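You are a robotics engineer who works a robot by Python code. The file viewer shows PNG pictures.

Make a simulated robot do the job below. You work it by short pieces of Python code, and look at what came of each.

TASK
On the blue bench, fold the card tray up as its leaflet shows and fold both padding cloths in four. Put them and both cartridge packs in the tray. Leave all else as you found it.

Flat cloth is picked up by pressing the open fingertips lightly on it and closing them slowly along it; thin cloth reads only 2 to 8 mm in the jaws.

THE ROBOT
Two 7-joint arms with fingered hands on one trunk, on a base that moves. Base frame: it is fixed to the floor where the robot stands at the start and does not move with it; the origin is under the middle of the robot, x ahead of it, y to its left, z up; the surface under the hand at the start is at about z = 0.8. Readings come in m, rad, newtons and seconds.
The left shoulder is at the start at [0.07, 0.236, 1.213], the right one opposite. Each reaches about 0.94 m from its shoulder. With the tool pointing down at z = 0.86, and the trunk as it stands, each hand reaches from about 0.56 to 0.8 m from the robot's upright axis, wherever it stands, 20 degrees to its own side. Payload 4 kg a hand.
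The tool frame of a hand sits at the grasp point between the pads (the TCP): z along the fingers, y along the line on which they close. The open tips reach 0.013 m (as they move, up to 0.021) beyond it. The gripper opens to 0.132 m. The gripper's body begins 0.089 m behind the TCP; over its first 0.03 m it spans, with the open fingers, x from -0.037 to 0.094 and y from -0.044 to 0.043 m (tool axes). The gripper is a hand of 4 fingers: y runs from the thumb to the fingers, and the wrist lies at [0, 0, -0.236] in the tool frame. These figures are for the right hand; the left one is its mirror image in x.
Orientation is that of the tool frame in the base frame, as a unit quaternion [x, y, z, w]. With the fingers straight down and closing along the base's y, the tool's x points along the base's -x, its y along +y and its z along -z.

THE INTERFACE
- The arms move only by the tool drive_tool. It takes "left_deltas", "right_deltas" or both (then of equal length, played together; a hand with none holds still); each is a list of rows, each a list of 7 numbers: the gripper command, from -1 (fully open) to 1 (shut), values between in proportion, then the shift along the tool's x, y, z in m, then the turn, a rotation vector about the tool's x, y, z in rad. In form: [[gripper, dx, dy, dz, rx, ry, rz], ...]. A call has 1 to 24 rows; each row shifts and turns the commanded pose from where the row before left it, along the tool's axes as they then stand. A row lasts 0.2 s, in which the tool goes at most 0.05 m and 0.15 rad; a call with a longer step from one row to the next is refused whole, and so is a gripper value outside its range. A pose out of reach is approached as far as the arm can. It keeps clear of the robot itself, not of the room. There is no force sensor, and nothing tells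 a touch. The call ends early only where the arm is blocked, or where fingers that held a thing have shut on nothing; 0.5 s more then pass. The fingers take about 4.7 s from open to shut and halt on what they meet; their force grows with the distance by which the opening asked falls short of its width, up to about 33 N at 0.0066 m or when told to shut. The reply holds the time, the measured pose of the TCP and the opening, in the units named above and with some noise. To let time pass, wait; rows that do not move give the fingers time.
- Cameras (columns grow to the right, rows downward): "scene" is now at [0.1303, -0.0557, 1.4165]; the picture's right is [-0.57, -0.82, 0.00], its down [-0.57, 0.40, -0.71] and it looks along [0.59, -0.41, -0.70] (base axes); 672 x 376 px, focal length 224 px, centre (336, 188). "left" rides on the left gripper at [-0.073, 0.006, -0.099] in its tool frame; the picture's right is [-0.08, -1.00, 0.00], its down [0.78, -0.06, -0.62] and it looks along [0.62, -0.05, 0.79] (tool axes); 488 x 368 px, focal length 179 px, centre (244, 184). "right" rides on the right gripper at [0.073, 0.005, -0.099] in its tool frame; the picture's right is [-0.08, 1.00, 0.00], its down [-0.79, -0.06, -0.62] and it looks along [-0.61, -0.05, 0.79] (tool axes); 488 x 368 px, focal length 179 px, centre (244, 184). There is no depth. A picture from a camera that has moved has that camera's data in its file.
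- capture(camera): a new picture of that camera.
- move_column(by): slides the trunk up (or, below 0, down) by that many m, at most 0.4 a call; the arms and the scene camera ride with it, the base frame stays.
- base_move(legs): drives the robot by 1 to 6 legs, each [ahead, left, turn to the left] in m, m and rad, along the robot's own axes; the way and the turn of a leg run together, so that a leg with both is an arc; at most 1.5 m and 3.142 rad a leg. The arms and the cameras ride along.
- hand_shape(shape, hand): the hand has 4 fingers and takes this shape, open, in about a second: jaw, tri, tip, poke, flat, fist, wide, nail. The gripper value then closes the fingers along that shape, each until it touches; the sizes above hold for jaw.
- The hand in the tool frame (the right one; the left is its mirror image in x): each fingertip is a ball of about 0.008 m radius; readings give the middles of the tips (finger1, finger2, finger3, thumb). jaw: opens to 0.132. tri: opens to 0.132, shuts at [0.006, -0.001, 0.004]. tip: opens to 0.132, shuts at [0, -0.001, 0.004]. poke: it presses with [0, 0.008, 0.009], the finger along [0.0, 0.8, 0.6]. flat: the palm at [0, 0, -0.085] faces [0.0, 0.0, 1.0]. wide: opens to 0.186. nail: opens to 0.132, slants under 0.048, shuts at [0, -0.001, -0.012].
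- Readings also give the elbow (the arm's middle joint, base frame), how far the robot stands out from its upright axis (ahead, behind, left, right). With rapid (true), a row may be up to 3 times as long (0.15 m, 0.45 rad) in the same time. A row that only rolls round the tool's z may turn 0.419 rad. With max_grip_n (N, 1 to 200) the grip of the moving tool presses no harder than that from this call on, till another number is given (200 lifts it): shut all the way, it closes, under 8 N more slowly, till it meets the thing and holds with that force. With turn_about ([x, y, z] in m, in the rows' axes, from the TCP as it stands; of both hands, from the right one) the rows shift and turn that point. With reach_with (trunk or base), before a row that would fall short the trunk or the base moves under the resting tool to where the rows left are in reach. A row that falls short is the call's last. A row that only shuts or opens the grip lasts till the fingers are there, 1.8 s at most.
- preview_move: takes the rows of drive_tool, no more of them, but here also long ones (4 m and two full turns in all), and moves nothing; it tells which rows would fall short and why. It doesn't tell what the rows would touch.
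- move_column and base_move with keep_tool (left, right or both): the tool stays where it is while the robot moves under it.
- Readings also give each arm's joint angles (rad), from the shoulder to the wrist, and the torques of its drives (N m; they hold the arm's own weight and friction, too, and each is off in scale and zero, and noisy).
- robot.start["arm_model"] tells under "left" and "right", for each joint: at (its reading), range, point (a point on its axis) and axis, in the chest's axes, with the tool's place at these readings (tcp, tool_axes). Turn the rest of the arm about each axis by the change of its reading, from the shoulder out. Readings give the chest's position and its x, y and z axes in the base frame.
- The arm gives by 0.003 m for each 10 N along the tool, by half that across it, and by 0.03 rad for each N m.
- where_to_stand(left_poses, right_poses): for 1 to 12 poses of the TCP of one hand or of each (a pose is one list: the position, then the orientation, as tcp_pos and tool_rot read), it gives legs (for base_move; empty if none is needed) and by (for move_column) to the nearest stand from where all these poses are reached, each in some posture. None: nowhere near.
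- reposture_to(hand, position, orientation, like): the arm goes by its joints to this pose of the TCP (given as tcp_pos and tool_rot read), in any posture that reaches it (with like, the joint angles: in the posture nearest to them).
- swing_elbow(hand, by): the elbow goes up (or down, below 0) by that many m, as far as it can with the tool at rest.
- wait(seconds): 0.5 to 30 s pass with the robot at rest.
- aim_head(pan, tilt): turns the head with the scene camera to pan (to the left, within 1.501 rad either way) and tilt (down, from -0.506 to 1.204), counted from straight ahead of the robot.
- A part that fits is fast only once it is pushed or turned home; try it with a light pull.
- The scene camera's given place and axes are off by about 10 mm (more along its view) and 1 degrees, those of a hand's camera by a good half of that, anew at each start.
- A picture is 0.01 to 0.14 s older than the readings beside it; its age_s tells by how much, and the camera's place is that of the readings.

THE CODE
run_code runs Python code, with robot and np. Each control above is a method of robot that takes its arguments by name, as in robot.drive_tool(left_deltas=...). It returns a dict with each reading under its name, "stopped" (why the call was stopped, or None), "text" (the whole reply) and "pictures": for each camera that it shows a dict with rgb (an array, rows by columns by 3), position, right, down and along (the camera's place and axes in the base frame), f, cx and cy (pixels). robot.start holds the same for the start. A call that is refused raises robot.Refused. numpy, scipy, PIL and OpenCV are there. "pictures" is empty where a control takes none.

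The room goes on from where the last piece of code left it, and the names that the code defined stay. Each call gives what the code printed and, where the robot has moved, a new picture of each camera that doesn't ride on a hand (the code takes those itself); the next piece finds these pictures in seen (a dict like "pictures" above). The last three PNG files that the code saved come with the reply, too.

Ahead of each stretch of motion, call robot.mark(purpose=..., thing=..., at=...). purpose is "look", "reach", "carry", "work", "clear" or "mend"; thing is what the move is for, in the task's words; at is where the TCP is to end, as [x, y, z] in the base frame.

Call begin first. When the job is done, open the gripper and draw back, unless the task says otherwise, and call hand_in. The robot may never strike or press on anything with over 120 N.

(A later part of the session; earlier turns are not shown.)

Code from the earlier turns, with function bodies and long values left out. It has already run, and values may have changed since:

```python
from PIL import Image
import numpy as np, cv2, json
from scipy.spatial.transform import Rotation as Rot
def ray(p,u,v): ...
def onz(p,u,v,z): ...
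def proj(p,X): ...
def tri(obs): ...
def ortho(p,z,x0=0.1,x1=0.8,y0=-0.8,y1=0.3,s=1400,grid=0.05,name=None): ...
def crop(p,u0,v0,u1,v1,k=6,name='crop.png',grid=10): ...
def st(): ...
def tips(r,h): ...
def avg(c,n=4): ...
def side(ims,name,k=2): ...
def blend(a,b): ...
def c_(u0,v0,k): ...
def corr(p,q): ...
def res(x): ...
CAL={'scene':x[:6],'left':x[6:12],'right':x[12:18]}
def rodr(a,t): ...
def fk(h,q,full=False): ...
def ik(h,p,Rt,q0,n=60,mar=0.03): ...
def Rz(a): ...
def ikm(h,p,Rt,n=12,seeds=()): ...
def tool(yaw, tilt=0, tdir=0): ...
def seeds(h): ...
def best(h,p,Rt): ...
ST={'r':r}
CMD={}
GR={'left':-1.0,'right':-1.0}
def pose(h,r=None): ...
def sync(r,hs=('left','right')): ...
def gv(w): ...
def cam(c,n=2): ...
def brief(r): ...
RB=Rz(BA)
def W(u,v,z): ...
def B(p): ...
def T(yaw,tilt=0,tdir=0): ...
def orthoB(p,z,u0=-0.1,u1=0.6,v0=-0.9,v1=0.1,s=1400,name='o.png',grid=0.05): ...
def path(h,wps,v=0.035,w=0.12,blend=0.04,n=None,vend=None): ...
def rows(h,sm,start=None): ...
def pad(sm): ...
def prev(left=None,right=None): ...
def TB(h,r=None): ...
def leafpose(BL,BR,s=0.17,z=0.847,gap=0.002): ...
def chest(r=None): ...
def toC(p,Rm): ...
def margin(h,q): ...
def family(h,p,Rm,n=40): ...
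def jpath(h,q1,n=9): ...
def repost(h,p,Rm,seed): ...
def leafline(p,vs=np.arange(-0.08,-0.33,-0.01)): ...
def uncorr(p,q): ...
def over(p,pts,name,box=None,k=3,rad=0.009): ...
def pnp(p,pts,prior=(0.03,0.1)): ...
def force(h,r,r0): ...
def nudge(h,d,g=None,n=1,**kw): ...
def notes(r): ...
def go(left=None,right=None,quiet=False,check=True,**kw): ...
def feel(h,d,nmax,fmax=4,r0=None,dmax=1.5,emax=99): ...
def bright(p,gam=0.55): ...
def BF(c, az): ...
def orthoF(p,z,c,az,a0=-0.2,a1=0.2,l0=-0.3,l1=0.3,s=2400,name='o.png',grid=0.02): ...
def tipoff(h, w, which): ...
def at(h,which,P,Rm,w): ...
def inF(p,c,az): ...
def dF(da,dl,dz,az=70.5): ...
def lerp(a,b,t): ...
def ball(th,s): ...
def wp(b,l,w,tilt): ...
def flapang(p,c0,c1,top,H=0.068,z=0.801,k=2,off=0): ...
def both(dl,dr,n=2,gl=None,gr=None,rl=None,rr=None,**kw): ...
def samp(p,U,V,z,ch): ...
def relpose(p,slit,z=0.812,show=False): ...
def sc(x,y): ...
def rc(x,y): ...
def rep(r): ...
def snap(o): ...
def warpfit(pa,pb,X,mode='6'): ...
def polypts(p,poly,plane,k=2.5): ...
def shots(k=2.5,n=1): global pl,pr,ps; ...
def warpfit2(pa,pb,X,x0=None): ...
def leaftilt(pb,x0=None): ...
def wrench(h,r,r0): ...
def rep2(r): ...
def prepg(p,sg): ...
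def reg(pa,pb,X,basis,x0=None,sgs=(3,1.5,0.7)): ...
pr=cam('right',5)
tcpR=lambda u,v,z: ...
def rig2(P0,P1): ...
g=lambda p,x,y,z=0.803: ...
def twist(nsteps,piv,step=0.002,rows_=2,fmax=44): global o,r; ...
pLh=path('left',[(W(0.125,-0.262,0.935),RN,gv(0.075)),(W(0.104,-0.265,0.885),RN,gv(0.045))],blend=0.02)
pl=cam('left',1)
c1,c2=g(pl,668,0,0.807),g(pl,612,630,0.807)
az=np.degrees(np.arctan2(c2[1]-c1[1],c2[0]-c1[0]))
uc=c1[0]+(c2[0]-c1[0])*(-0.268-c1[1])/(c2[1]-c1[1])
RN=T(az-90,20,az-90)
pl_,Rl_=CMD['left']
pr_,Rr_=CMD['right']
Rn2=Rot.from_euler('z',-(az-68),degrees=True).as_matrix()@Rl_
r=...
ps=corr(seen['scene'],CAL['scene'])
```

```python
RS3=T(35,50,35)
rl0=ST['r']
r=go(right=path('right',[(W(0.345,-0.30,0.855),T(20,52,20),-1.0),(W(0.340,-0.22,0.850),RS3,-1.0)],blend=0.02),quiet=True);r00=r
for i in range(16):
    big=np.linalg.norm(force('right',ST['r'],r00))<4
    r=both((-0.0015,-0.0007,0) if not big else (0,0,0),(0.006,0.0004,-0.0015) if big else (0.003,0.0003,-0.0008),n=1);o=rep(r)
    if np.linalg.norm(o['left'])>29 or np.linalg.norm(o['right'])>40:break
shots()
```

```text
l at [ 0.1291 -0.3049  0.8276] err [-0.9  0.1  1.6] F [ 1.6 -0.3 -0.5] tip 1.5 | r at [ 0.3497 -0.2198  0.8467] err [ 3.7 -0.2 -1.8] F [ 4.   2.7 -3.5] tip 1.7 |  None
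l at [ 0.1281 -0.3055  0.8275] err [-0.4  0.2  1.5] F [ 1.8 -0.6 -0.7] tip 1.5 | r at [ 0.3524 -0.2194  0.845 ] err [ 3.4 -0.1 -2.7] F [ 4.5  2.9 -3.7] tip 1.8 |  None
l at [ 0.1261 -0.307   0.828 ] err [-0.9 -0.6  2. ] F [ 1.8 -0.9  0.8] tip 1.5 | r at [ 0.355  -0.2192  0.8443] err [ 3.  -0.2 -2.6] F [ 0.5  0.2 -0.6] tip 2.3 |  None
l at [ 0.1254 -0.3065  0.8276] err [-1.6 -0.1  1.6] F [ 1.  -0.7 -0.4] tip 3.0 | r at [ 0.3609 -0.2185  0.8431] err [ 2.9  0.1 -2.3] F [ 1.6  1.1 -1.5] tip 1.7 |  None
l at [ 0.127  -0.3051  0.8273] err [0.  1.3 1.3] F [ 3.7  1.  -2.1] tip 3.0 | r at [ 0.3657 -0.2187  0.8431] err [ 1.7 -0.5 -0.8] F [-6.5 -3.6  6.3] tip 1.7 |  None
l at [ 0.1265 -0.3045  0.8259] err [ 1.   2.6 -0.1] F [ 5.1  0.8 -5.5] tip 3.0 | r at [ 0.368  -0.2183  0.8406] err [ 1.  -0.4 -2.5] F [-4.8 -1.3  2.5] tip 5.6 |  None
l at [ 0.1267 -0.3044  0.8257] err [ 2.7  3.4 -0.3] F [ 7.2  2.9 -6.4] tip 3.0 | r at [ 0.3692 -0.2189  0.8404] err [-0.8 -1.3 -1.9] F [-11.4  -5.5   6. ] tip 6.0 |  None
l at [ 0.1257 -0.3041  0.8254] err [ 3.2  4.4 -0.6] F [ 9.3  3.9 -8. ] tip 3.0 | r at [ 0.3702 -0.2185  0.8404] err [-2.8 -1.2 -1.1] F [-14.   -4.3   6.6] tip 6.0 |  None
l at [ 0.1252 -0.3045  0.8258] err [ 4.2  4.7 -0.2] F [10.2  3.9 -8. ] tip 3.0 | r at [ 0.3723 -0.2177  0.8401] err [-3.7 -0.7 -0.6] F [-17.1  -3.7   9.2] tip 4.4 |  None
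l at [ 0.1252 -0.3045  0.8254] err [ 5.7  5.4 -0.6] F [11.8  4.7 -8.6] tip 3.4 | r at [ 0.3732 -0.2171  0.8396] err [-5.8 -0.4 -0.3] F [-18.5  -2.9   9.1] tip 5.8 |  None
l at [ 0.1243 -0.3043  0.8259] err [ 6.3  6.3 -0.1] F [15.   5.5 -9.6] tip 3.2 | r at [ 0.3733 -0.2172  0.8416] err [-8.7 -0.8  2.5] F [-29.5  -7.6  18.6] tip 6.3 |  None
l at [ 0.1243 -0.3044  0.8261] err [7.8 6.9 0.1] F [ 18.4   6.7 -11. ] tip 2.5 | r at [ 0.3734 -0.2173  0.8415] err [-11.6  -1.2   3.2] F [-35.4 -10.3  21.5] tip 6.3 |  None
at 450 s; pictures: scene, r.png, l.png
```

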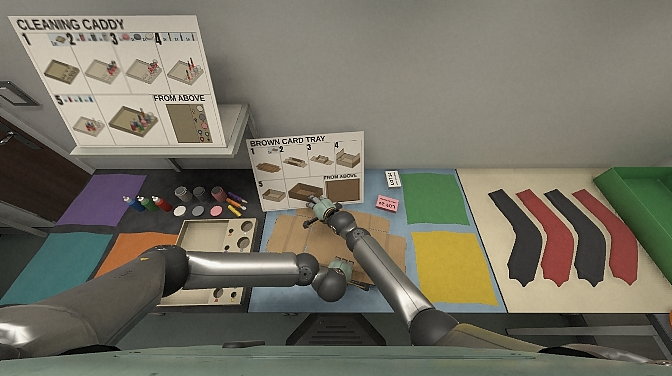

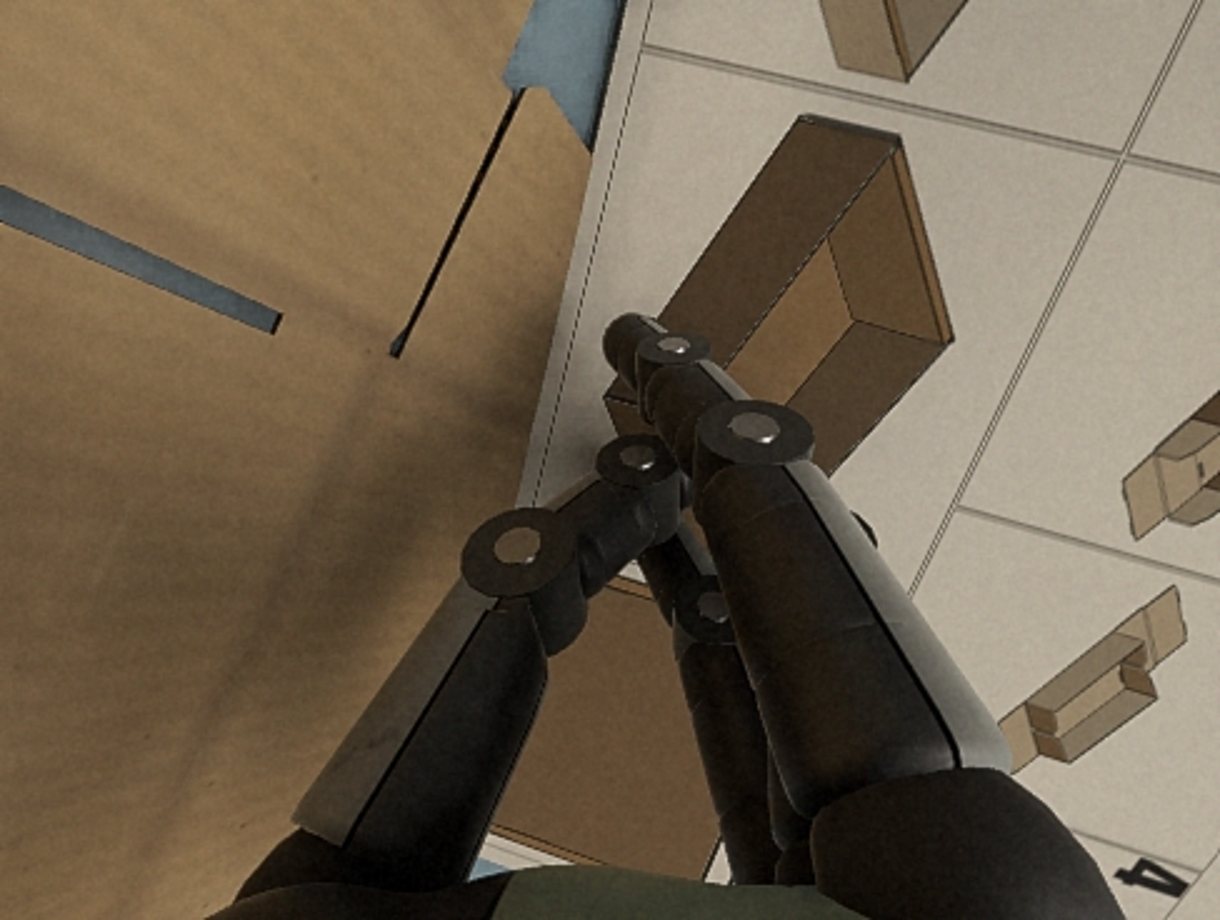

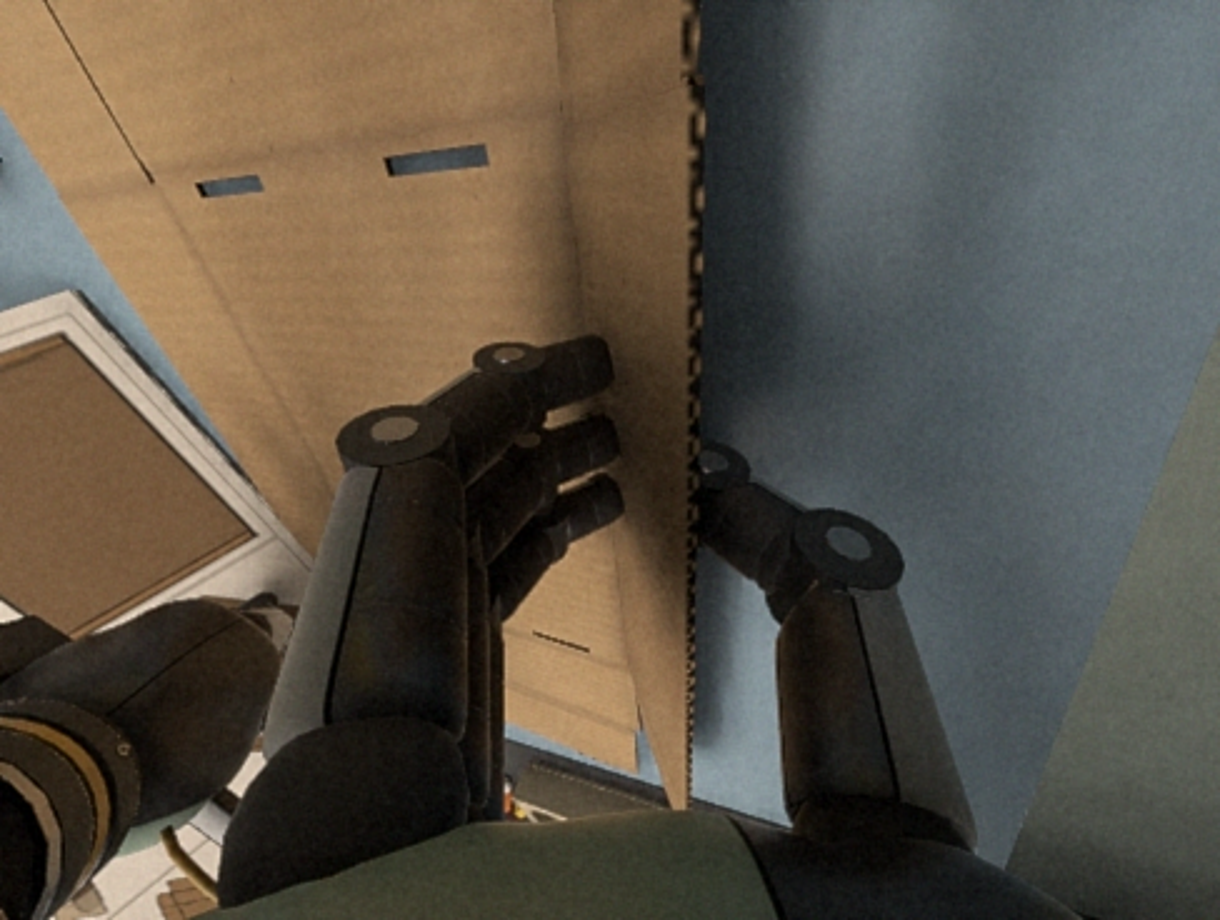

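```python
def gap(p,Bxy,e1,e2):
    Bp=g(p,*Bxy)[:2];a=g(p,*e1,0.805)[:2];b=g(p,*e2,0.805)[:2];e=(a-b)/np.linalg.norm(a-b);return Bp,(a-Bp)@np.array([e[1],-e[0]]),np.degrees(np.arctan2(e[1],e[0]))
print(gap(pr,(396,355),(592,153),(515,505)),g(pr,523,90))
R50=pr
for i in range(10):
    r=both((-0.002,-0.0006,-0.0003),(0,0,0),n=1);o=rep(r)
    if np.hypot(*o['left'][:2])>33 or np.linalg.norm(o['right'])>48:break
shots()
```

```text
(array([ 0.3323, -0.2077]), np.float64(0.047344160236709384), np.float64(93.93879665666618)) [ 0.35   -0.1389  0.803 ]
l at [ 0.1249 -0.304   0.8264] err [10.4  7.9  0.7] F [ 21.2   7.2 -11.6] tip 3.2 | r at [ 0.374  -0.2175  0.8394] err [-11.   -1.4   1.1] F [-30.6  -8.   14.1] tip 3.5 |  None
l at [ 0.1246 -0.3041  0.8253] err [12.1  8.4 -0.1] F [ 23.2   8.6 -12.5] tip 3.2 | r at [ 0.3731 -0.2185  0.8382] err [-11.9  -2.4  -0.1] F [-33.9 -10.4  14.4] tip 1.9 |  None
l at [ 0.1237 -0.3043  0.8254] err [13.2  8.8  0.3] F [ 24.6   8.1 -12.1] tip 3.2 | r at [ 0.3739 -0.2183  0.8381] err [-11.1  -2.2  -0.2] F [-34.6 -10.9  16.3] tip 1.9 |  None
l at [ 0.1231 -0.3045  0.8251] err [14.6  9.2  0.3] F [ 26.2   8.6 -12.7] tip 4.3 | r at [ 0.3747 -0.2178  0.839 ] err [-10.3  -1.7   0.7] F [-33.2 -10.8  17.5] tip 2.0 |  None
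l at [ 0.1216 -0.3049  0.8248] err [15.1  9.4  0.3] F [ 27.2   8.2 -13.4] tip 4.3 | r at [ 0.3767 -0.2174  0.8396] err [-8.3 -1.3  1.3] F [-31.  -10.1  18.7] tip 2.8 |  None
l at [ 0.1206 -0.3053  0.8244] err [16.1  9.6  0.2] F [ 28.3   8.2 -13.2] tip 4.3 | r at [ 0.3766 -0.2178  0.8404] err [-8.4 -1.7  2.1] F [-28.6  -8.9  17.8] tip 4.8 |  None
l at [ 0.1194 -0.3064  0.8244] err [16.9  9.1  0.5] F [ 29.7   8.8 -13.2] tip 4.3 | r at [ 0.3773 -0.2175  0.8415] err [-7.7 -1.4  3.2] F [-29.8 -10.4  21.1] tip 6.1 |  None
l at [ 0.1179 -0.3067  0.8244] err [17.4  9.4  0.8] F [ 30.3   8.9 -13.4] tip 6.5 | r at [ 0.3771 -0.2179  0.8419] err [-7.9 -1.8  3.6] F [-27.5  -8.8  18.6] tip 6.1 |  None
l at [ 0.1165 -0.3072  0.8245] err [18.   9.5  1.2] F [ 32.    9.8 -14. ] tip 6.5 | r at [ 0.3765 -0.2186  0.8418] err [-8.5 -2.5  3.5] F [-29.8 -10.8  20. ] tip 6.1 |  None
at 458 s; pictures: scene, r.png, l.png
```

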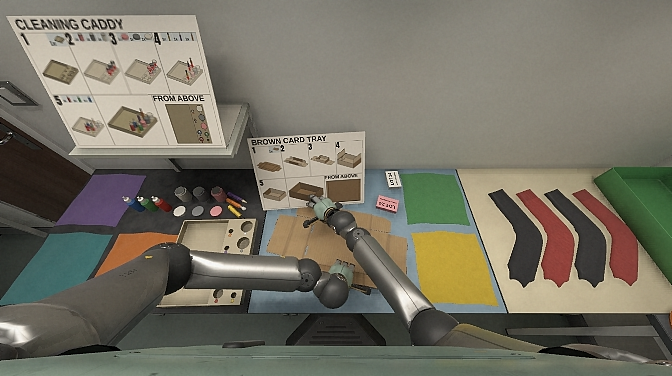

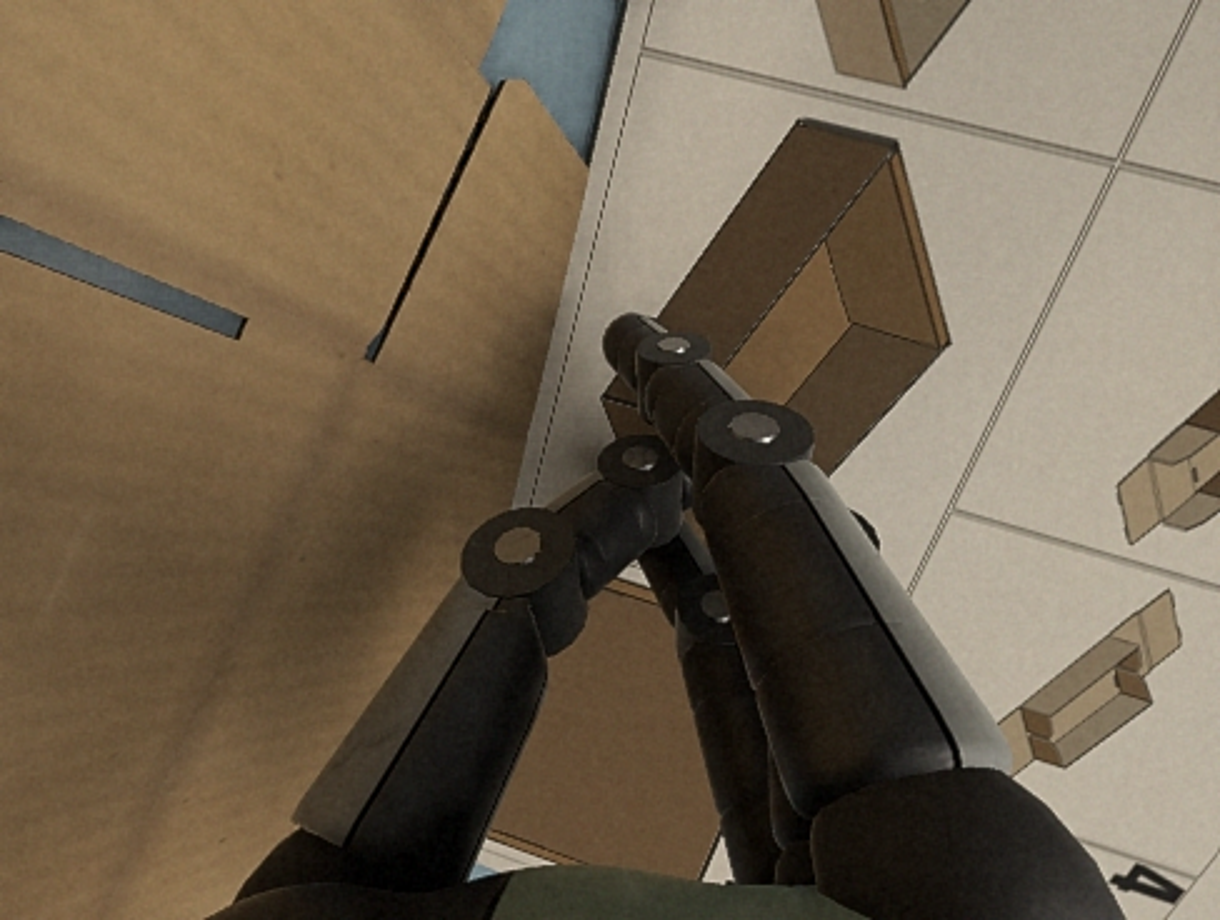

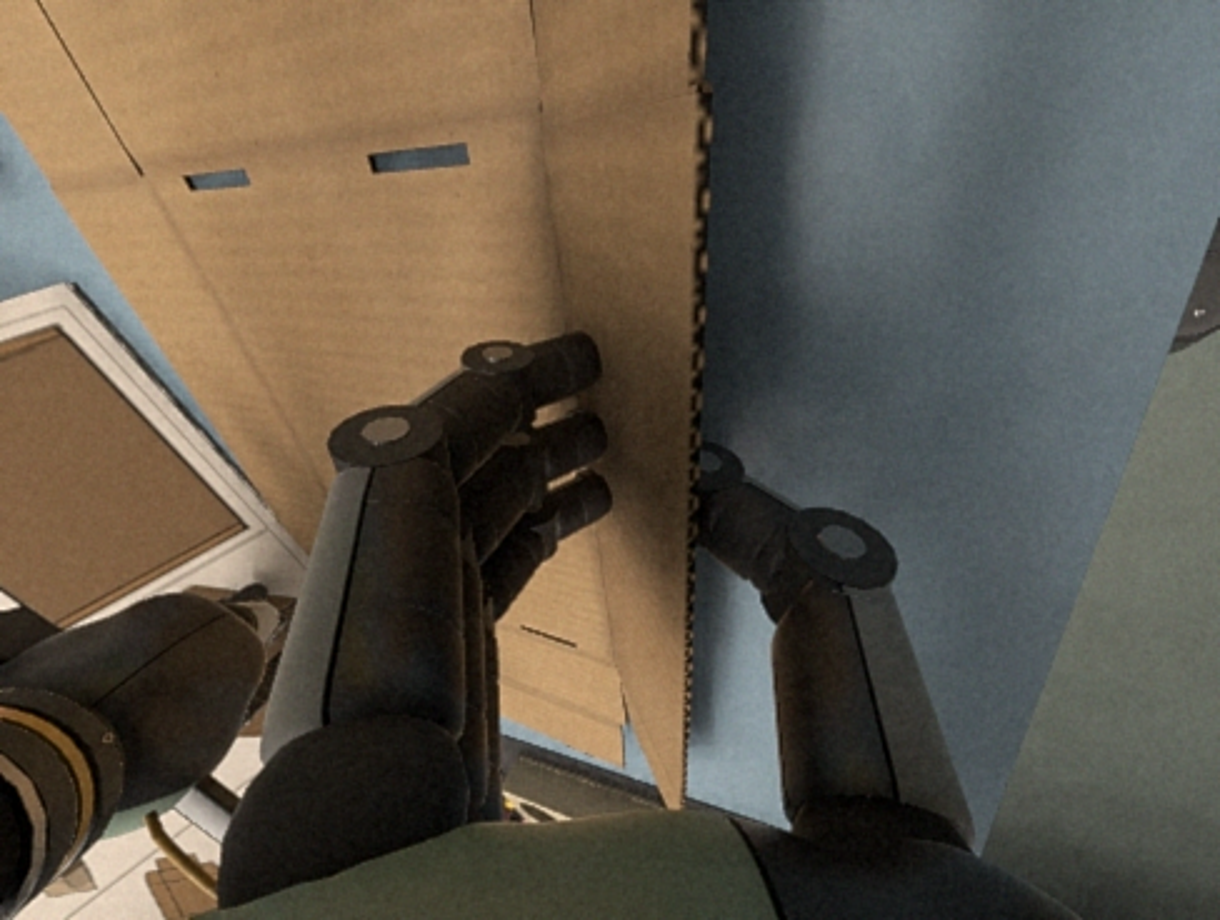

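```python
print(gap(pr,(372,359),(587,166),(512,505)))
for i in range(22):
    Fh=np.hypot(*o['left'][:2])
    d=0.002 if Fh<35 else 0.0005
    r=both((-d,-0.2*d,0.0002),(0.0005 if -o['right'][0]<Fh-3 else 0,0,0),n=1);o=rep(r)
    if np.hypot(*o['left'][:2])<8 or np.linalg.norm(o['left'])>42 or np.linalg.norm(o['right'])>48:break
shots()
```

```text
(array([ 0.3302, -0.2109]), np.float64(0.05173789521949498), np.float64(93.41276590043147))
l at [ 0.1149 -0.3075  0.8242] err [18.4  9.6  0.7] F [ 32.8   9.3 -14.4] tip 7.2 | r at [ 0.3746 -0.2199  0.84  ] err [-10.9  -3.8   1.7] F [-35.2 -14.4  20.9] tip 4.1 |  None
l at [ 0.1139 -0.3078  0.8242] err [19.4  9.7  0.5] F [ 34.6  10.1 -15.1] tip 7.2 | r at [ 0.374  -0.2206  0.8393] err [-11.5  -4.5   1. ] F [-32.8 -12.9  16. ] tip 2.5 |  None
l at [ 0.1135 -0.3082  0.8242] err [19.5  9.4  0.3] F [ 33.2   9.3 -14.1] tip 7.2 | r at [ 0.3763 -0.2191  0.8406] err [-9.7 -3.   2.3] F [-35.4 -13.8  22.6] tip 3.9 |  None
l at [ 0.1121 -0.3082  0.825 ] err [20.1  9.8  0.9] F [ 34.9  10.1 -14.7] tip 8.1 | r at [ 0.3761 -0.2192  0.841 ] err [-9.9 -3.1  2.7] F [-31.4 -11.1  19.2] tip 5.8 |  None
l at [ 0.1116 -0.3085  0.8251] err [20.1  9.6  0.8] F [ 34.8   9.5 -15.2] tip 8.1 | r at [ 0.3764 -0.2189  0.8421] err [-10.1  -2.8   3.8] F [-35.5 -13.9  25.4] tip 7.4 |  None
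l at [ 0.1106 -0.3081  0.8252] err [19.6 10.1  0.7] F [ 35.    9.2 -14.9] tip 7.9 | r at [ 0.3765 -0.2188  0.8426] err [-10.   -2.7   4.3] F [-35.9 -13.2  25.6] tip 8.3 |  None
l at [ 0.1099 -0.309   0.825 ] err [19.4  9.3  0.3] F [ 34.2   9.6 -14.4] tip 7.9 | r at [ 0.3768 -0.2189  0.842 ] err [-9.7 -2.8  3.7] F [-36.  -13.6  25.2] tip 6.8 |  None
l at [ 0.1092 -0.3093  0.8259] err [19.2  9.1  1. ] F [ 34.2   9.4 -14.6] tip 7.9 | r at [ 0.376  -0.2176  0.8432] err [-10.5  -1.5   4.9] F [-35.6 -11.3  26. ] tip 6.8 |  None
l at [ 0.1091 -0.3094  0.826 ] err [19.6  9.1  0.9] F [ 34.7   8.9 -14.4] tip 7.9 | r at [ 0.3737 -0.2163  0.8423] err [-12.8  -0.2   4. ] F [-35.8  -7.6  21.4] tip 4.5 |  None
l at [ 0.1089 -0.3093  0.8262] err [19.9  9.3  0.9] F [ 35.1   8.8 -15.1] tip 8.9 | r at [ 0.3742 -0.2171  0.842 ] err [-12.3  -1.    3.7] F [-39.6 -11.1  24.2] tip 3.1 |  None
l at [ 0.1085 -0.3089  0.8262] err [20.   9.8  0.7] F [ 35.9   9.2 -15.3] tip 8.9 | r at [ 0.3743 -0.2175  0.842 ] err [-12.2  -1.4   3.7] F [-34.7  -8.8  19.6] tip 2.2 |  None
l at [ 0.1084 -0.3089  0.8262] err [20.4  9.9  0.5] F [ 35.5   9.  -14.6] tip 8.9 | r at [ 0.3748 -0.2178  0.8418] err [-11.7  -1.7   3.5] F [-38.1 -11.5  23.3] tip 1.5 |  None
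l at [ 0.1081 -0.3095  0.8262] err [20.6  9.4  0.3] F [ 36.1   9.7 -15.2] tip 8.9 | r at [ 0.3748 -0.2182  0.8419] err [-11.7  -2.1   3.6] F [-39.3 -12.7  24.9] tip 2.1 |  None
at 469 s; pictures: scene, r.png, l.png
```

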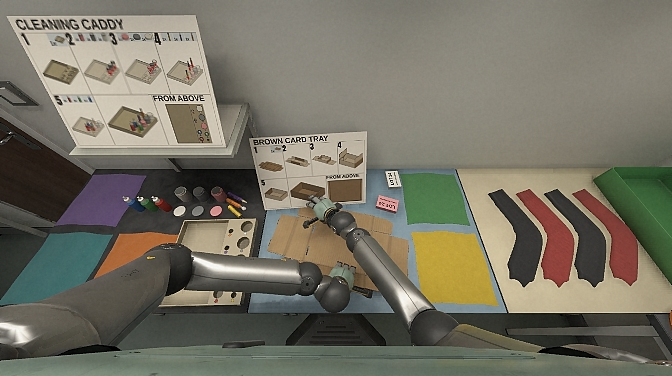

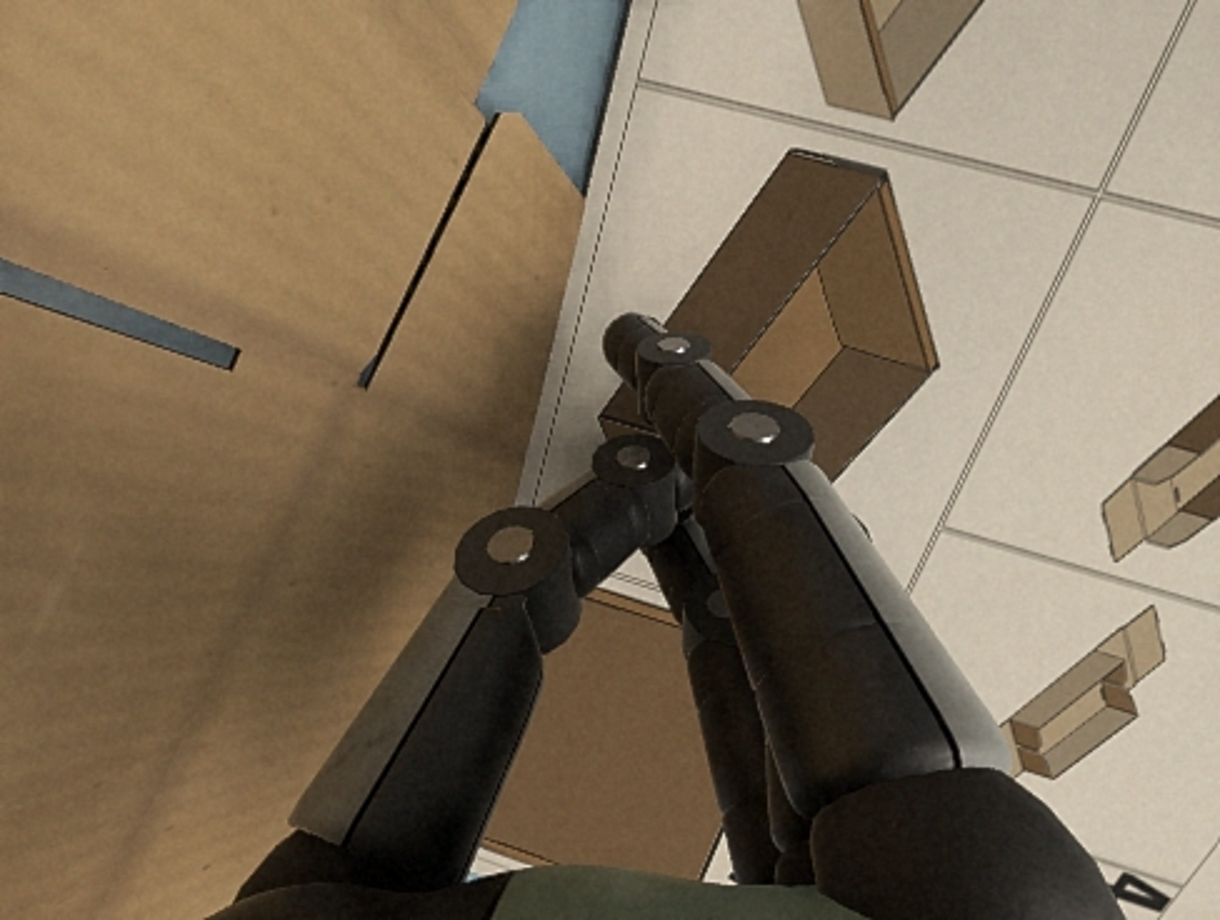

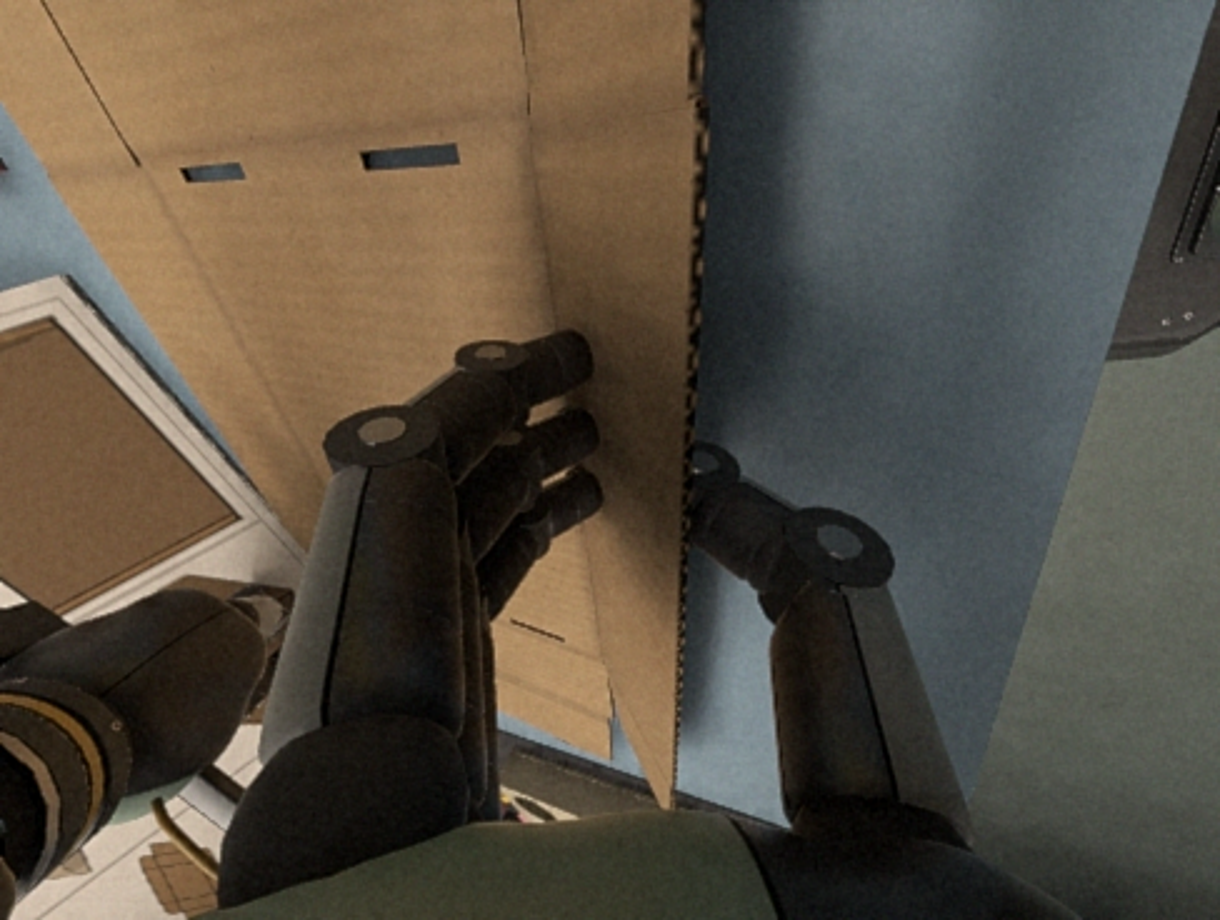

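```python
print(gap(pr,(364,386),(584,197),(515,505)))
for i in range(16):
    F=o['left'][:2];rad=np.array([0.385,-0.14])-B(pose('left')[0])[:2];L=np.linalg.norm(rad);rad/=L;t=np.array([-rad[1],rad[0]])
    dr=float(np.clip((F@rad-22)/2.5,-1.5,2.5))*1e-3
    d=t*0.0045+rad*dr
    r=both((d[0],d[1],-0.0002),(0,0,0),n=2,rl=(0,0,-0.3));o=rep(r)
    if np.hypot(*o['left'][:2])<7 or np.linalg.norm(o['left'])>42 or np.linalg.norm(o['right'])>50:break
shots()
```

```text
(array([ 0.3279, -0.2171]), np.float64(0.054434630313558025), np.float64(93.29342457504947))
l at [ 0.1056 -0.3066  0.827 ] err [18.3  7.1  1.3] F [ 31.5   6.2 -14. ] tip 8.9 | r at [ 0.3766 -0.2172  0.8441] err [-9.9 -1.1  5.8] F [-36.3 -11.2  28. ] tip 5.5 |  None
l at [ 0.1045 -0.3022  0.8265] err [17.4  6.4  1. ] F [ 30.7   5.4 -13.3] tip 8.9 | r at [ 0.3767 -0.2167  0.844 ] err [-9.8 -0.6  5.7] F [-32.2  -8.2  23.4] tip 5.5 |  None
l at [ 0.1038 -0.2975  0.8266] err [16.7  6.   1.3] F [ 29.    4.3 -12.2] tip 8.9 | r at [ 0.3773 -0.2161  0.8435] err [-9.2 -0.   5.2] F [-34.8  -9.3  25.8] tip 5.0 |  None
l at [ 0.1035 -0.293   0.8266] err [16.8  5.5  1.5] F [ 28.8   4.2 -12.2] tip 8.9 | r at [ 0.377  -0.2161  0.8433] err [-9.5  0.   5. ] F [-31.6  -7.   21.7] tip 4.3 |  None
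l at [ 0.1029 -0.2887  0.8269] err [16.5  4.8  2. ] F [ 28.8   2.8 -11.5] tip 9.7 | r at [ 0.3752 -0.2167  0.8409] err [-11.3  -0.6   2.6] F [-34.1  -7.1  18.7] tip 2.0 |  None
l at [ 0.1017 -0.2845  0.8264] err [15.7  4.2  1.7] F [ 28.    2.1 -11.2] tip 9.7 | r at [ 0.3745 -0.216   0.841 ] err [-12.    0.1   2.7] F [-34.1  -5.6  17.8] tip 1.5 |  None
l at [ 0.1008 -0.2805  0.8266] err [15.5  3.5  2.1] F [ 27.    1.1 -11.4] tip 9.7 | r at [ 0.3733 -0.216   0.8398] err [-13.2   0.1   1.5] F [-35.9  -6.3  16.5] tip 1.5 |  None
l at [ 0.1001 -0.2759  0.8267] err [15.8  3.5  2.4] F [ 26.9   0.4 -10.9] tip 9.7 | r at [ 0.3744 -0.2145  0.8406] err [-12.1   1.6   2.3] F [-38.   -6.1  21.4] tip 1.7 |  None
l at [ 0.0979 -0.271   0.8259] err [14.6  3.9  1.8] F [ 24.8   0.3 -10. ] tip 9.7 | r at [ 0.3779 -0.2114  0.8409] err [-8.6  4.7  2.6] F [-31.1  -1.7  19.3] tip 6.4 |  None
l at [ 0.0964 -0.2679  0.8263] err [14.7  2.8  2.4] F [ 26.7  -0.1 -10.6] tip 9.7 | r at [ 0.3731 -0.2144  0.842 ] err [-13.4   1.7   3.7] F [-35.3  -3.3  19.5] tip 3.3 |  None
l at [ 0.096  -0.2641  0.8258] err [15.3  2.1  2.1] F [ 26.6  -1.2 -10.9] tip 9.7 | r at [ 0.3728 -0.2142  0.841 ] err [-13.7   1.9   2.7] F [-37.3  -4.2  19.2] tip 2.0 |  None
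l at [ 0.0951 -0.2591  0.8254] err [15.4  2.7  1.9] F [ 26.2  -2.  -10.5] tip 9.7 | r at [ 0.3743 -0.2123  0.8412] err [-12.2   3.8   2.9] F [-35.7  -2.   20.1] tip 2.4 |  None
l at [ 0.0943 -0.2552  0.8259] err [15.7  2.2  2.6] F [26.7 -1.6 -9.7] tip 9.7 | r at [ 0.3731 -0.2128  0.8419] err [-13.4   3.3   3.6] F [-35.7  -2.   19.7] tip 2.6 |  None
l at [ 0.0939 -0.2516  0.8256] err [16.2  1.3  2.5] F [ 27.7  -2.2 -10.3] tip 11.2 | r at [ 0.3726 -0.2126  0.8413] err [-13.9   3.5   3. ] F [-38.6  -2.7  20.5] tip 1.5 |  None
l at [ 0.0931 -0.2472  0.825 ] err [15.9  1.1  2.1] F [ 27.7  -3.1 -10.4] tip 11.2 | r at [ 0.3726 -0.2122  0.8412] err [-13.9   3.9   2.9] F [-38.6  -2.   20. ] tip 1.9 |  None
l at [ 0.0924 -0.2423  0.825 ] err [15.7  1.3  2.3] F [26.4 -3.7 -9.8] tip 11.2 | r at [ 0.3729 -0.2114  0.8411] err [-13.6   4.7   2.8] F [-38.   -1.3  20.6] tip 2.5 |  None
at 485 s; pictures: scene, r.png, l.png
```

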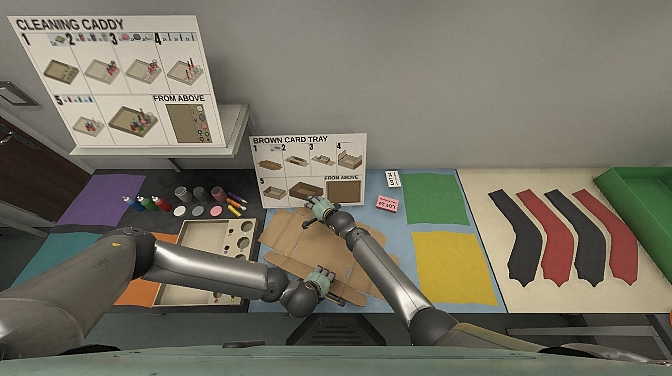

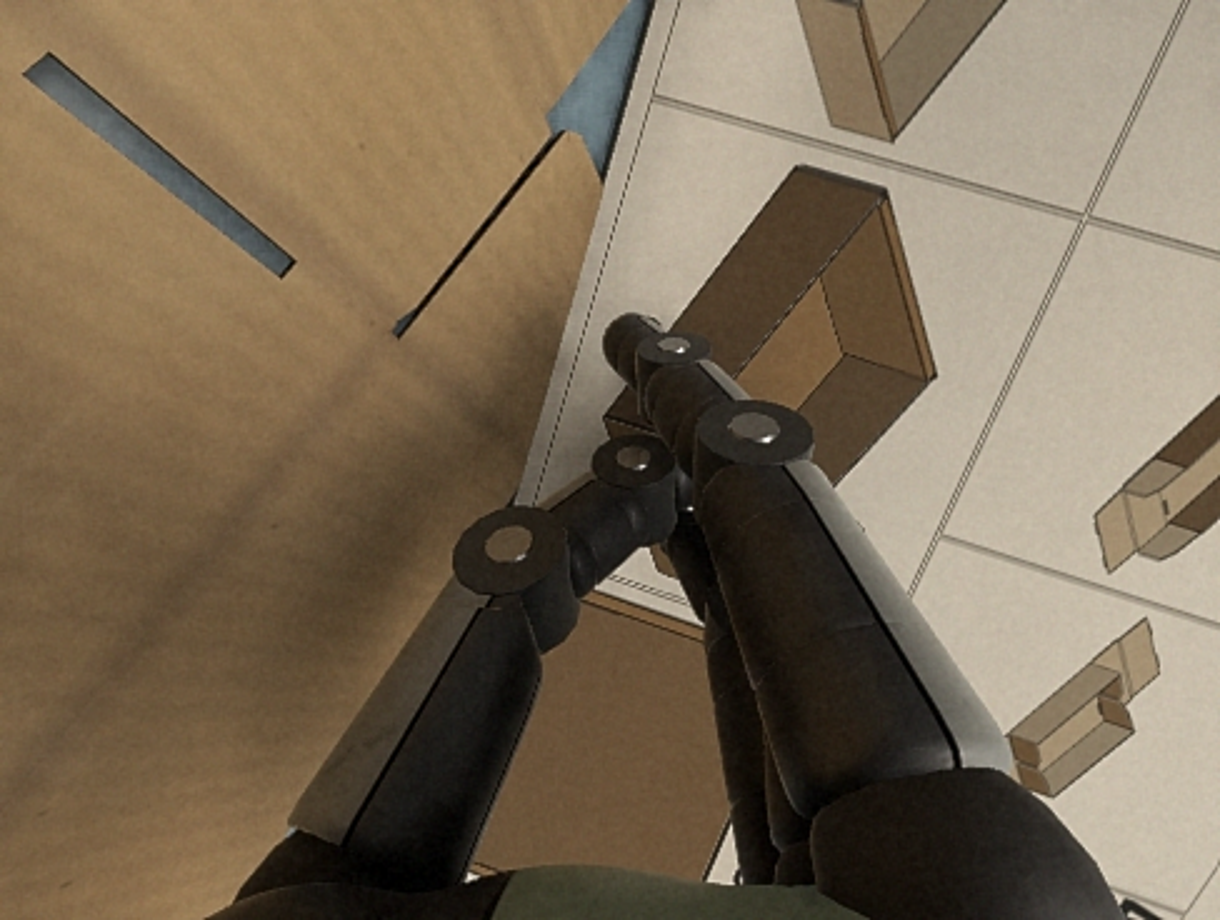

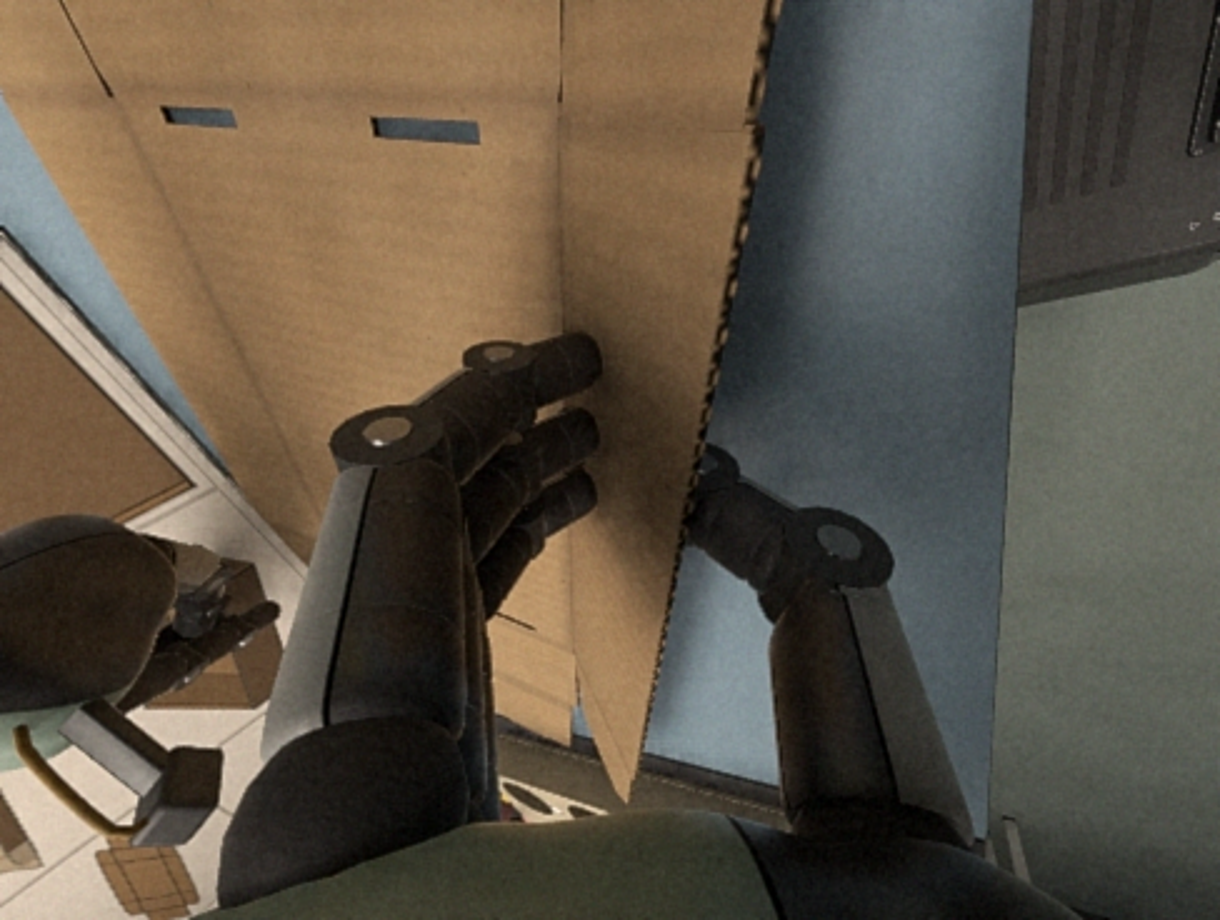

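```python
print(gap(pr,(397,335),(604,180),(515,500)))
for i in range(20):
    F=o['left'][:2];rad=np.array([0.385,-0.235])-B(pose('left')[0])[:2];L=np.linalg.norm(rad);rad/=L;t=-np.array([-rad[1],rad[0]])
    dr=float(np.clip((F@rad-29)/2.5,-2,2))*1e-3
    d=t*0.0052+rad*dr
    r=both((d[0],d[1],0),(0,0,0),n=2,rl=(0,0,0.8));o=rep(r)
    if np.hypot(*o['left'][:2])<9 or np.linalg.norm(o['left'])>42 or np.linalg.norm(o['right'])>50:break
shots()
```

```text
(array([ 0.331 , -0.1977]), np.float64(0.050807377187232036), np.float64(90.25656796828507))
l at [ 0.0933 -0.2447  0.8252] err [17.5  4.1  2.5] F [ 28.6   0.2 -11. ] tip 11.2 | r at [ 0.3755 -0.2118  0.8437] err [-11.    4.3   5.4] F [-35.2  -2.2  23.9] tip 2.5 |  None
l at [ 0.0944 -0.2493  0.8244] err [18.5  4.7  1.7] F [ 29.6   1.9 -10.8] tip 11.2 | r at [ 0.3766 -0.2132  0.8438] err [-9.9  2.9  5.5] F [-34.   -4.2  24.1] tip 2.6 |  None
l at [ 0.0952 -0.2539  0.8249] err [18.8  5.3  2.2] F [ 30.    2.6 -11.2] tip 11.2 | r at [ 0.3772 -0.2141  0.8441] err [-9.3  2.   5.8] F [-33.7  -5.9  25. ] tip 2.6 |  None
l at [ 0.0954 -0.2583  0.8238] err [18.2  6.   1.1] F [ 29.1   4.2 -10.8] tip 11.9 | r at [ 0.3775 -0.2149  0.8445] err [-9.   1.2  6.2] F [-32.2  -6.   24.5] tip 2.7 |  None
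l at [ 0.096  -0.2632  0.8244] err [18.3  6.3  1.7] F [ 31.    3.4 -11.2] tip 12.4 | r at [ 0.3763 -0.2155  0.8428] err [-10.2   0.6   4.5] F [-34.1  -6.9  22.5] tip 1.8 |  None
l at [ 0.0972 -0.2676  0.8242] err [18.1  7.1  1.5] F [ 29.3   4.6 -11.3] tip 11.2 | r at [ 0.3773 -0.216   0.8434] err [-9.2  0.1  5.1] F [-34.7  -8.8  25. ] tip 1.8 |  None
l at [ 0.098  -0.2729  0.8239] err [18.   6.9  1.2] F [ 30.8   5.6 -11.8] tip 12.2 | r at [ 0.377  -0.2169  0.8428] err [-9.5 -0.8  4.5] F [-33.4  -9.3  22.7] tip 2.1 |  None
l at [ 0.0984 -0.2783  0.8238] err [16.8  6.5  1.1] F [ 29.1   5.2 -11.1] tip 12.2 | r at [ 0.3759 -0.2146  0.8427] err [-10.6   1.5   4.4] F [-35.8  -7.   24.2] tip 2.5 |  None
l at [ 0.0992 -0.2824  0.8235] err [16.7  7.5  0.8] F [ 28.6   6.4 -11.4] tip 12.2 | r at [ 0.375  -0.2152  0.8418] err [-11.5   0.9   3.5] F [-34.3  -6.5  20.5] tip 3.6 |  None
l at [ 0.0999 -0.2876  0.8238] err [16.4  7.4  1.1] F [ 29.    7.  -12.2] tip 12.2 | r at [ 0.3756 -0.2159  0.8429] err [-10.9   0.2   4.6] F [-35.8  -8.1  23.6] tip 2.6 |  None
l at [ 0.1006 -0.2923  0.8238] err [15.8  7.8  1.1] F [ 28.8   7.8 -11.5] tip 12.2 | r at [ 0.378  -0.2151  0.8454] err [-8.5  1.   7.1] F [-31.3  -6.8  25.6] tip 2.4 |  None
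l at [ 0.1011 -0.2982  0.8234] err [15.1  6.9  0.7] F [ 27.3   6.4 -11.5] tip 12.2 | r at [ 0.3762 -0.2156  0.8432] err [-10.3   0.5   4.9] F [-32.7  -7.   22. ] tip 3.0 |  None
l at [ 0.1019 -0.303   0.8234] err [15.1  7.3  0.7] F [ 27.7   6.6 -11.9] tip 12.2 | r at [ 0.3765 -0.2157  0.8429] err [-10.    0.4   4.6] F [-31.8  -6.4  21.4] tip 2.4 |  None
l at [ 0.102  -0.3086  0.8232] err [14.2  6.8  0.5] F [ 25.7   5.1 -11.2] tip 12.2 | r at [ 0.3806 -0.2145  0.8425] err [-5.9  1.6  4.2] F [-29.4  -6.4  23. ] tip 6.4 |  None
l at [ 0.1026 -0.3136  0.8231] err [14.5  7.1  0.4] F [ 27.6   7.2 -12.3] tip 12.2 | r at [ 0.3784 -0.2161  0.8446] err [-8.1  0.   6.3] F [-33.8  -9.9  27.5] tip 4.0 |  None
l at [ 0.104  -0.3186  0.8232] err [14.7  7.1  0.5] F [ 27.9   7.3 -11.8] tip 13.4 | r at [ 0.3774 -0.2156  0.8425] err [-9.1  0.5  4.2] F [-32.5  -6.9  22.1] tip 4.1 |  None
l at [ 0.1055 -0.3231  0.823 ] err [14.9  7.7  0.3] F [ 28.5   8.2 -11.8] tip 13.4 | r at [ 0.3776 -0.2169  0.8409] err [-8.9 -0.8  2.6] F [-33.4 -10.1  22. ] tip 2.2 |  None
l at [ 0.1066 -0.3278  0.8229] err [14.2  7.8  0.2] F [ 27.8   8.8 -12.9] tip 13.4 | r at [ 0.3779 -0.2181  0.8412] err [-8.6 -2.   2.9] F [-28.1  -8.4  17.5] tip 2.2 |  None
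l at [ 0.1073 -0.3334  0.823 ] err [13.2  7.2  0.3] F [ 24.8   7.1 -10.8] tip 13.4 | r at [ 0.3797 -0.2162  0.8415] err [-6.8 -0.1  3.2] F [-25.6  -5.8  18.3] tip 3.4 |  None
l at [ 0.1065 -0.3403  0.8236] err [11.8  5.6  0.9] F [ 24.    7.  -11.7] tip 13.4 | r at [ 0.3798 -0.2158  0.8418] err [-6.7  0.3  3.5] F [-26.5  -6.3  19.5] tip 2.3 |  None
at 505 s; pictures: scene, r.png, l.png
```

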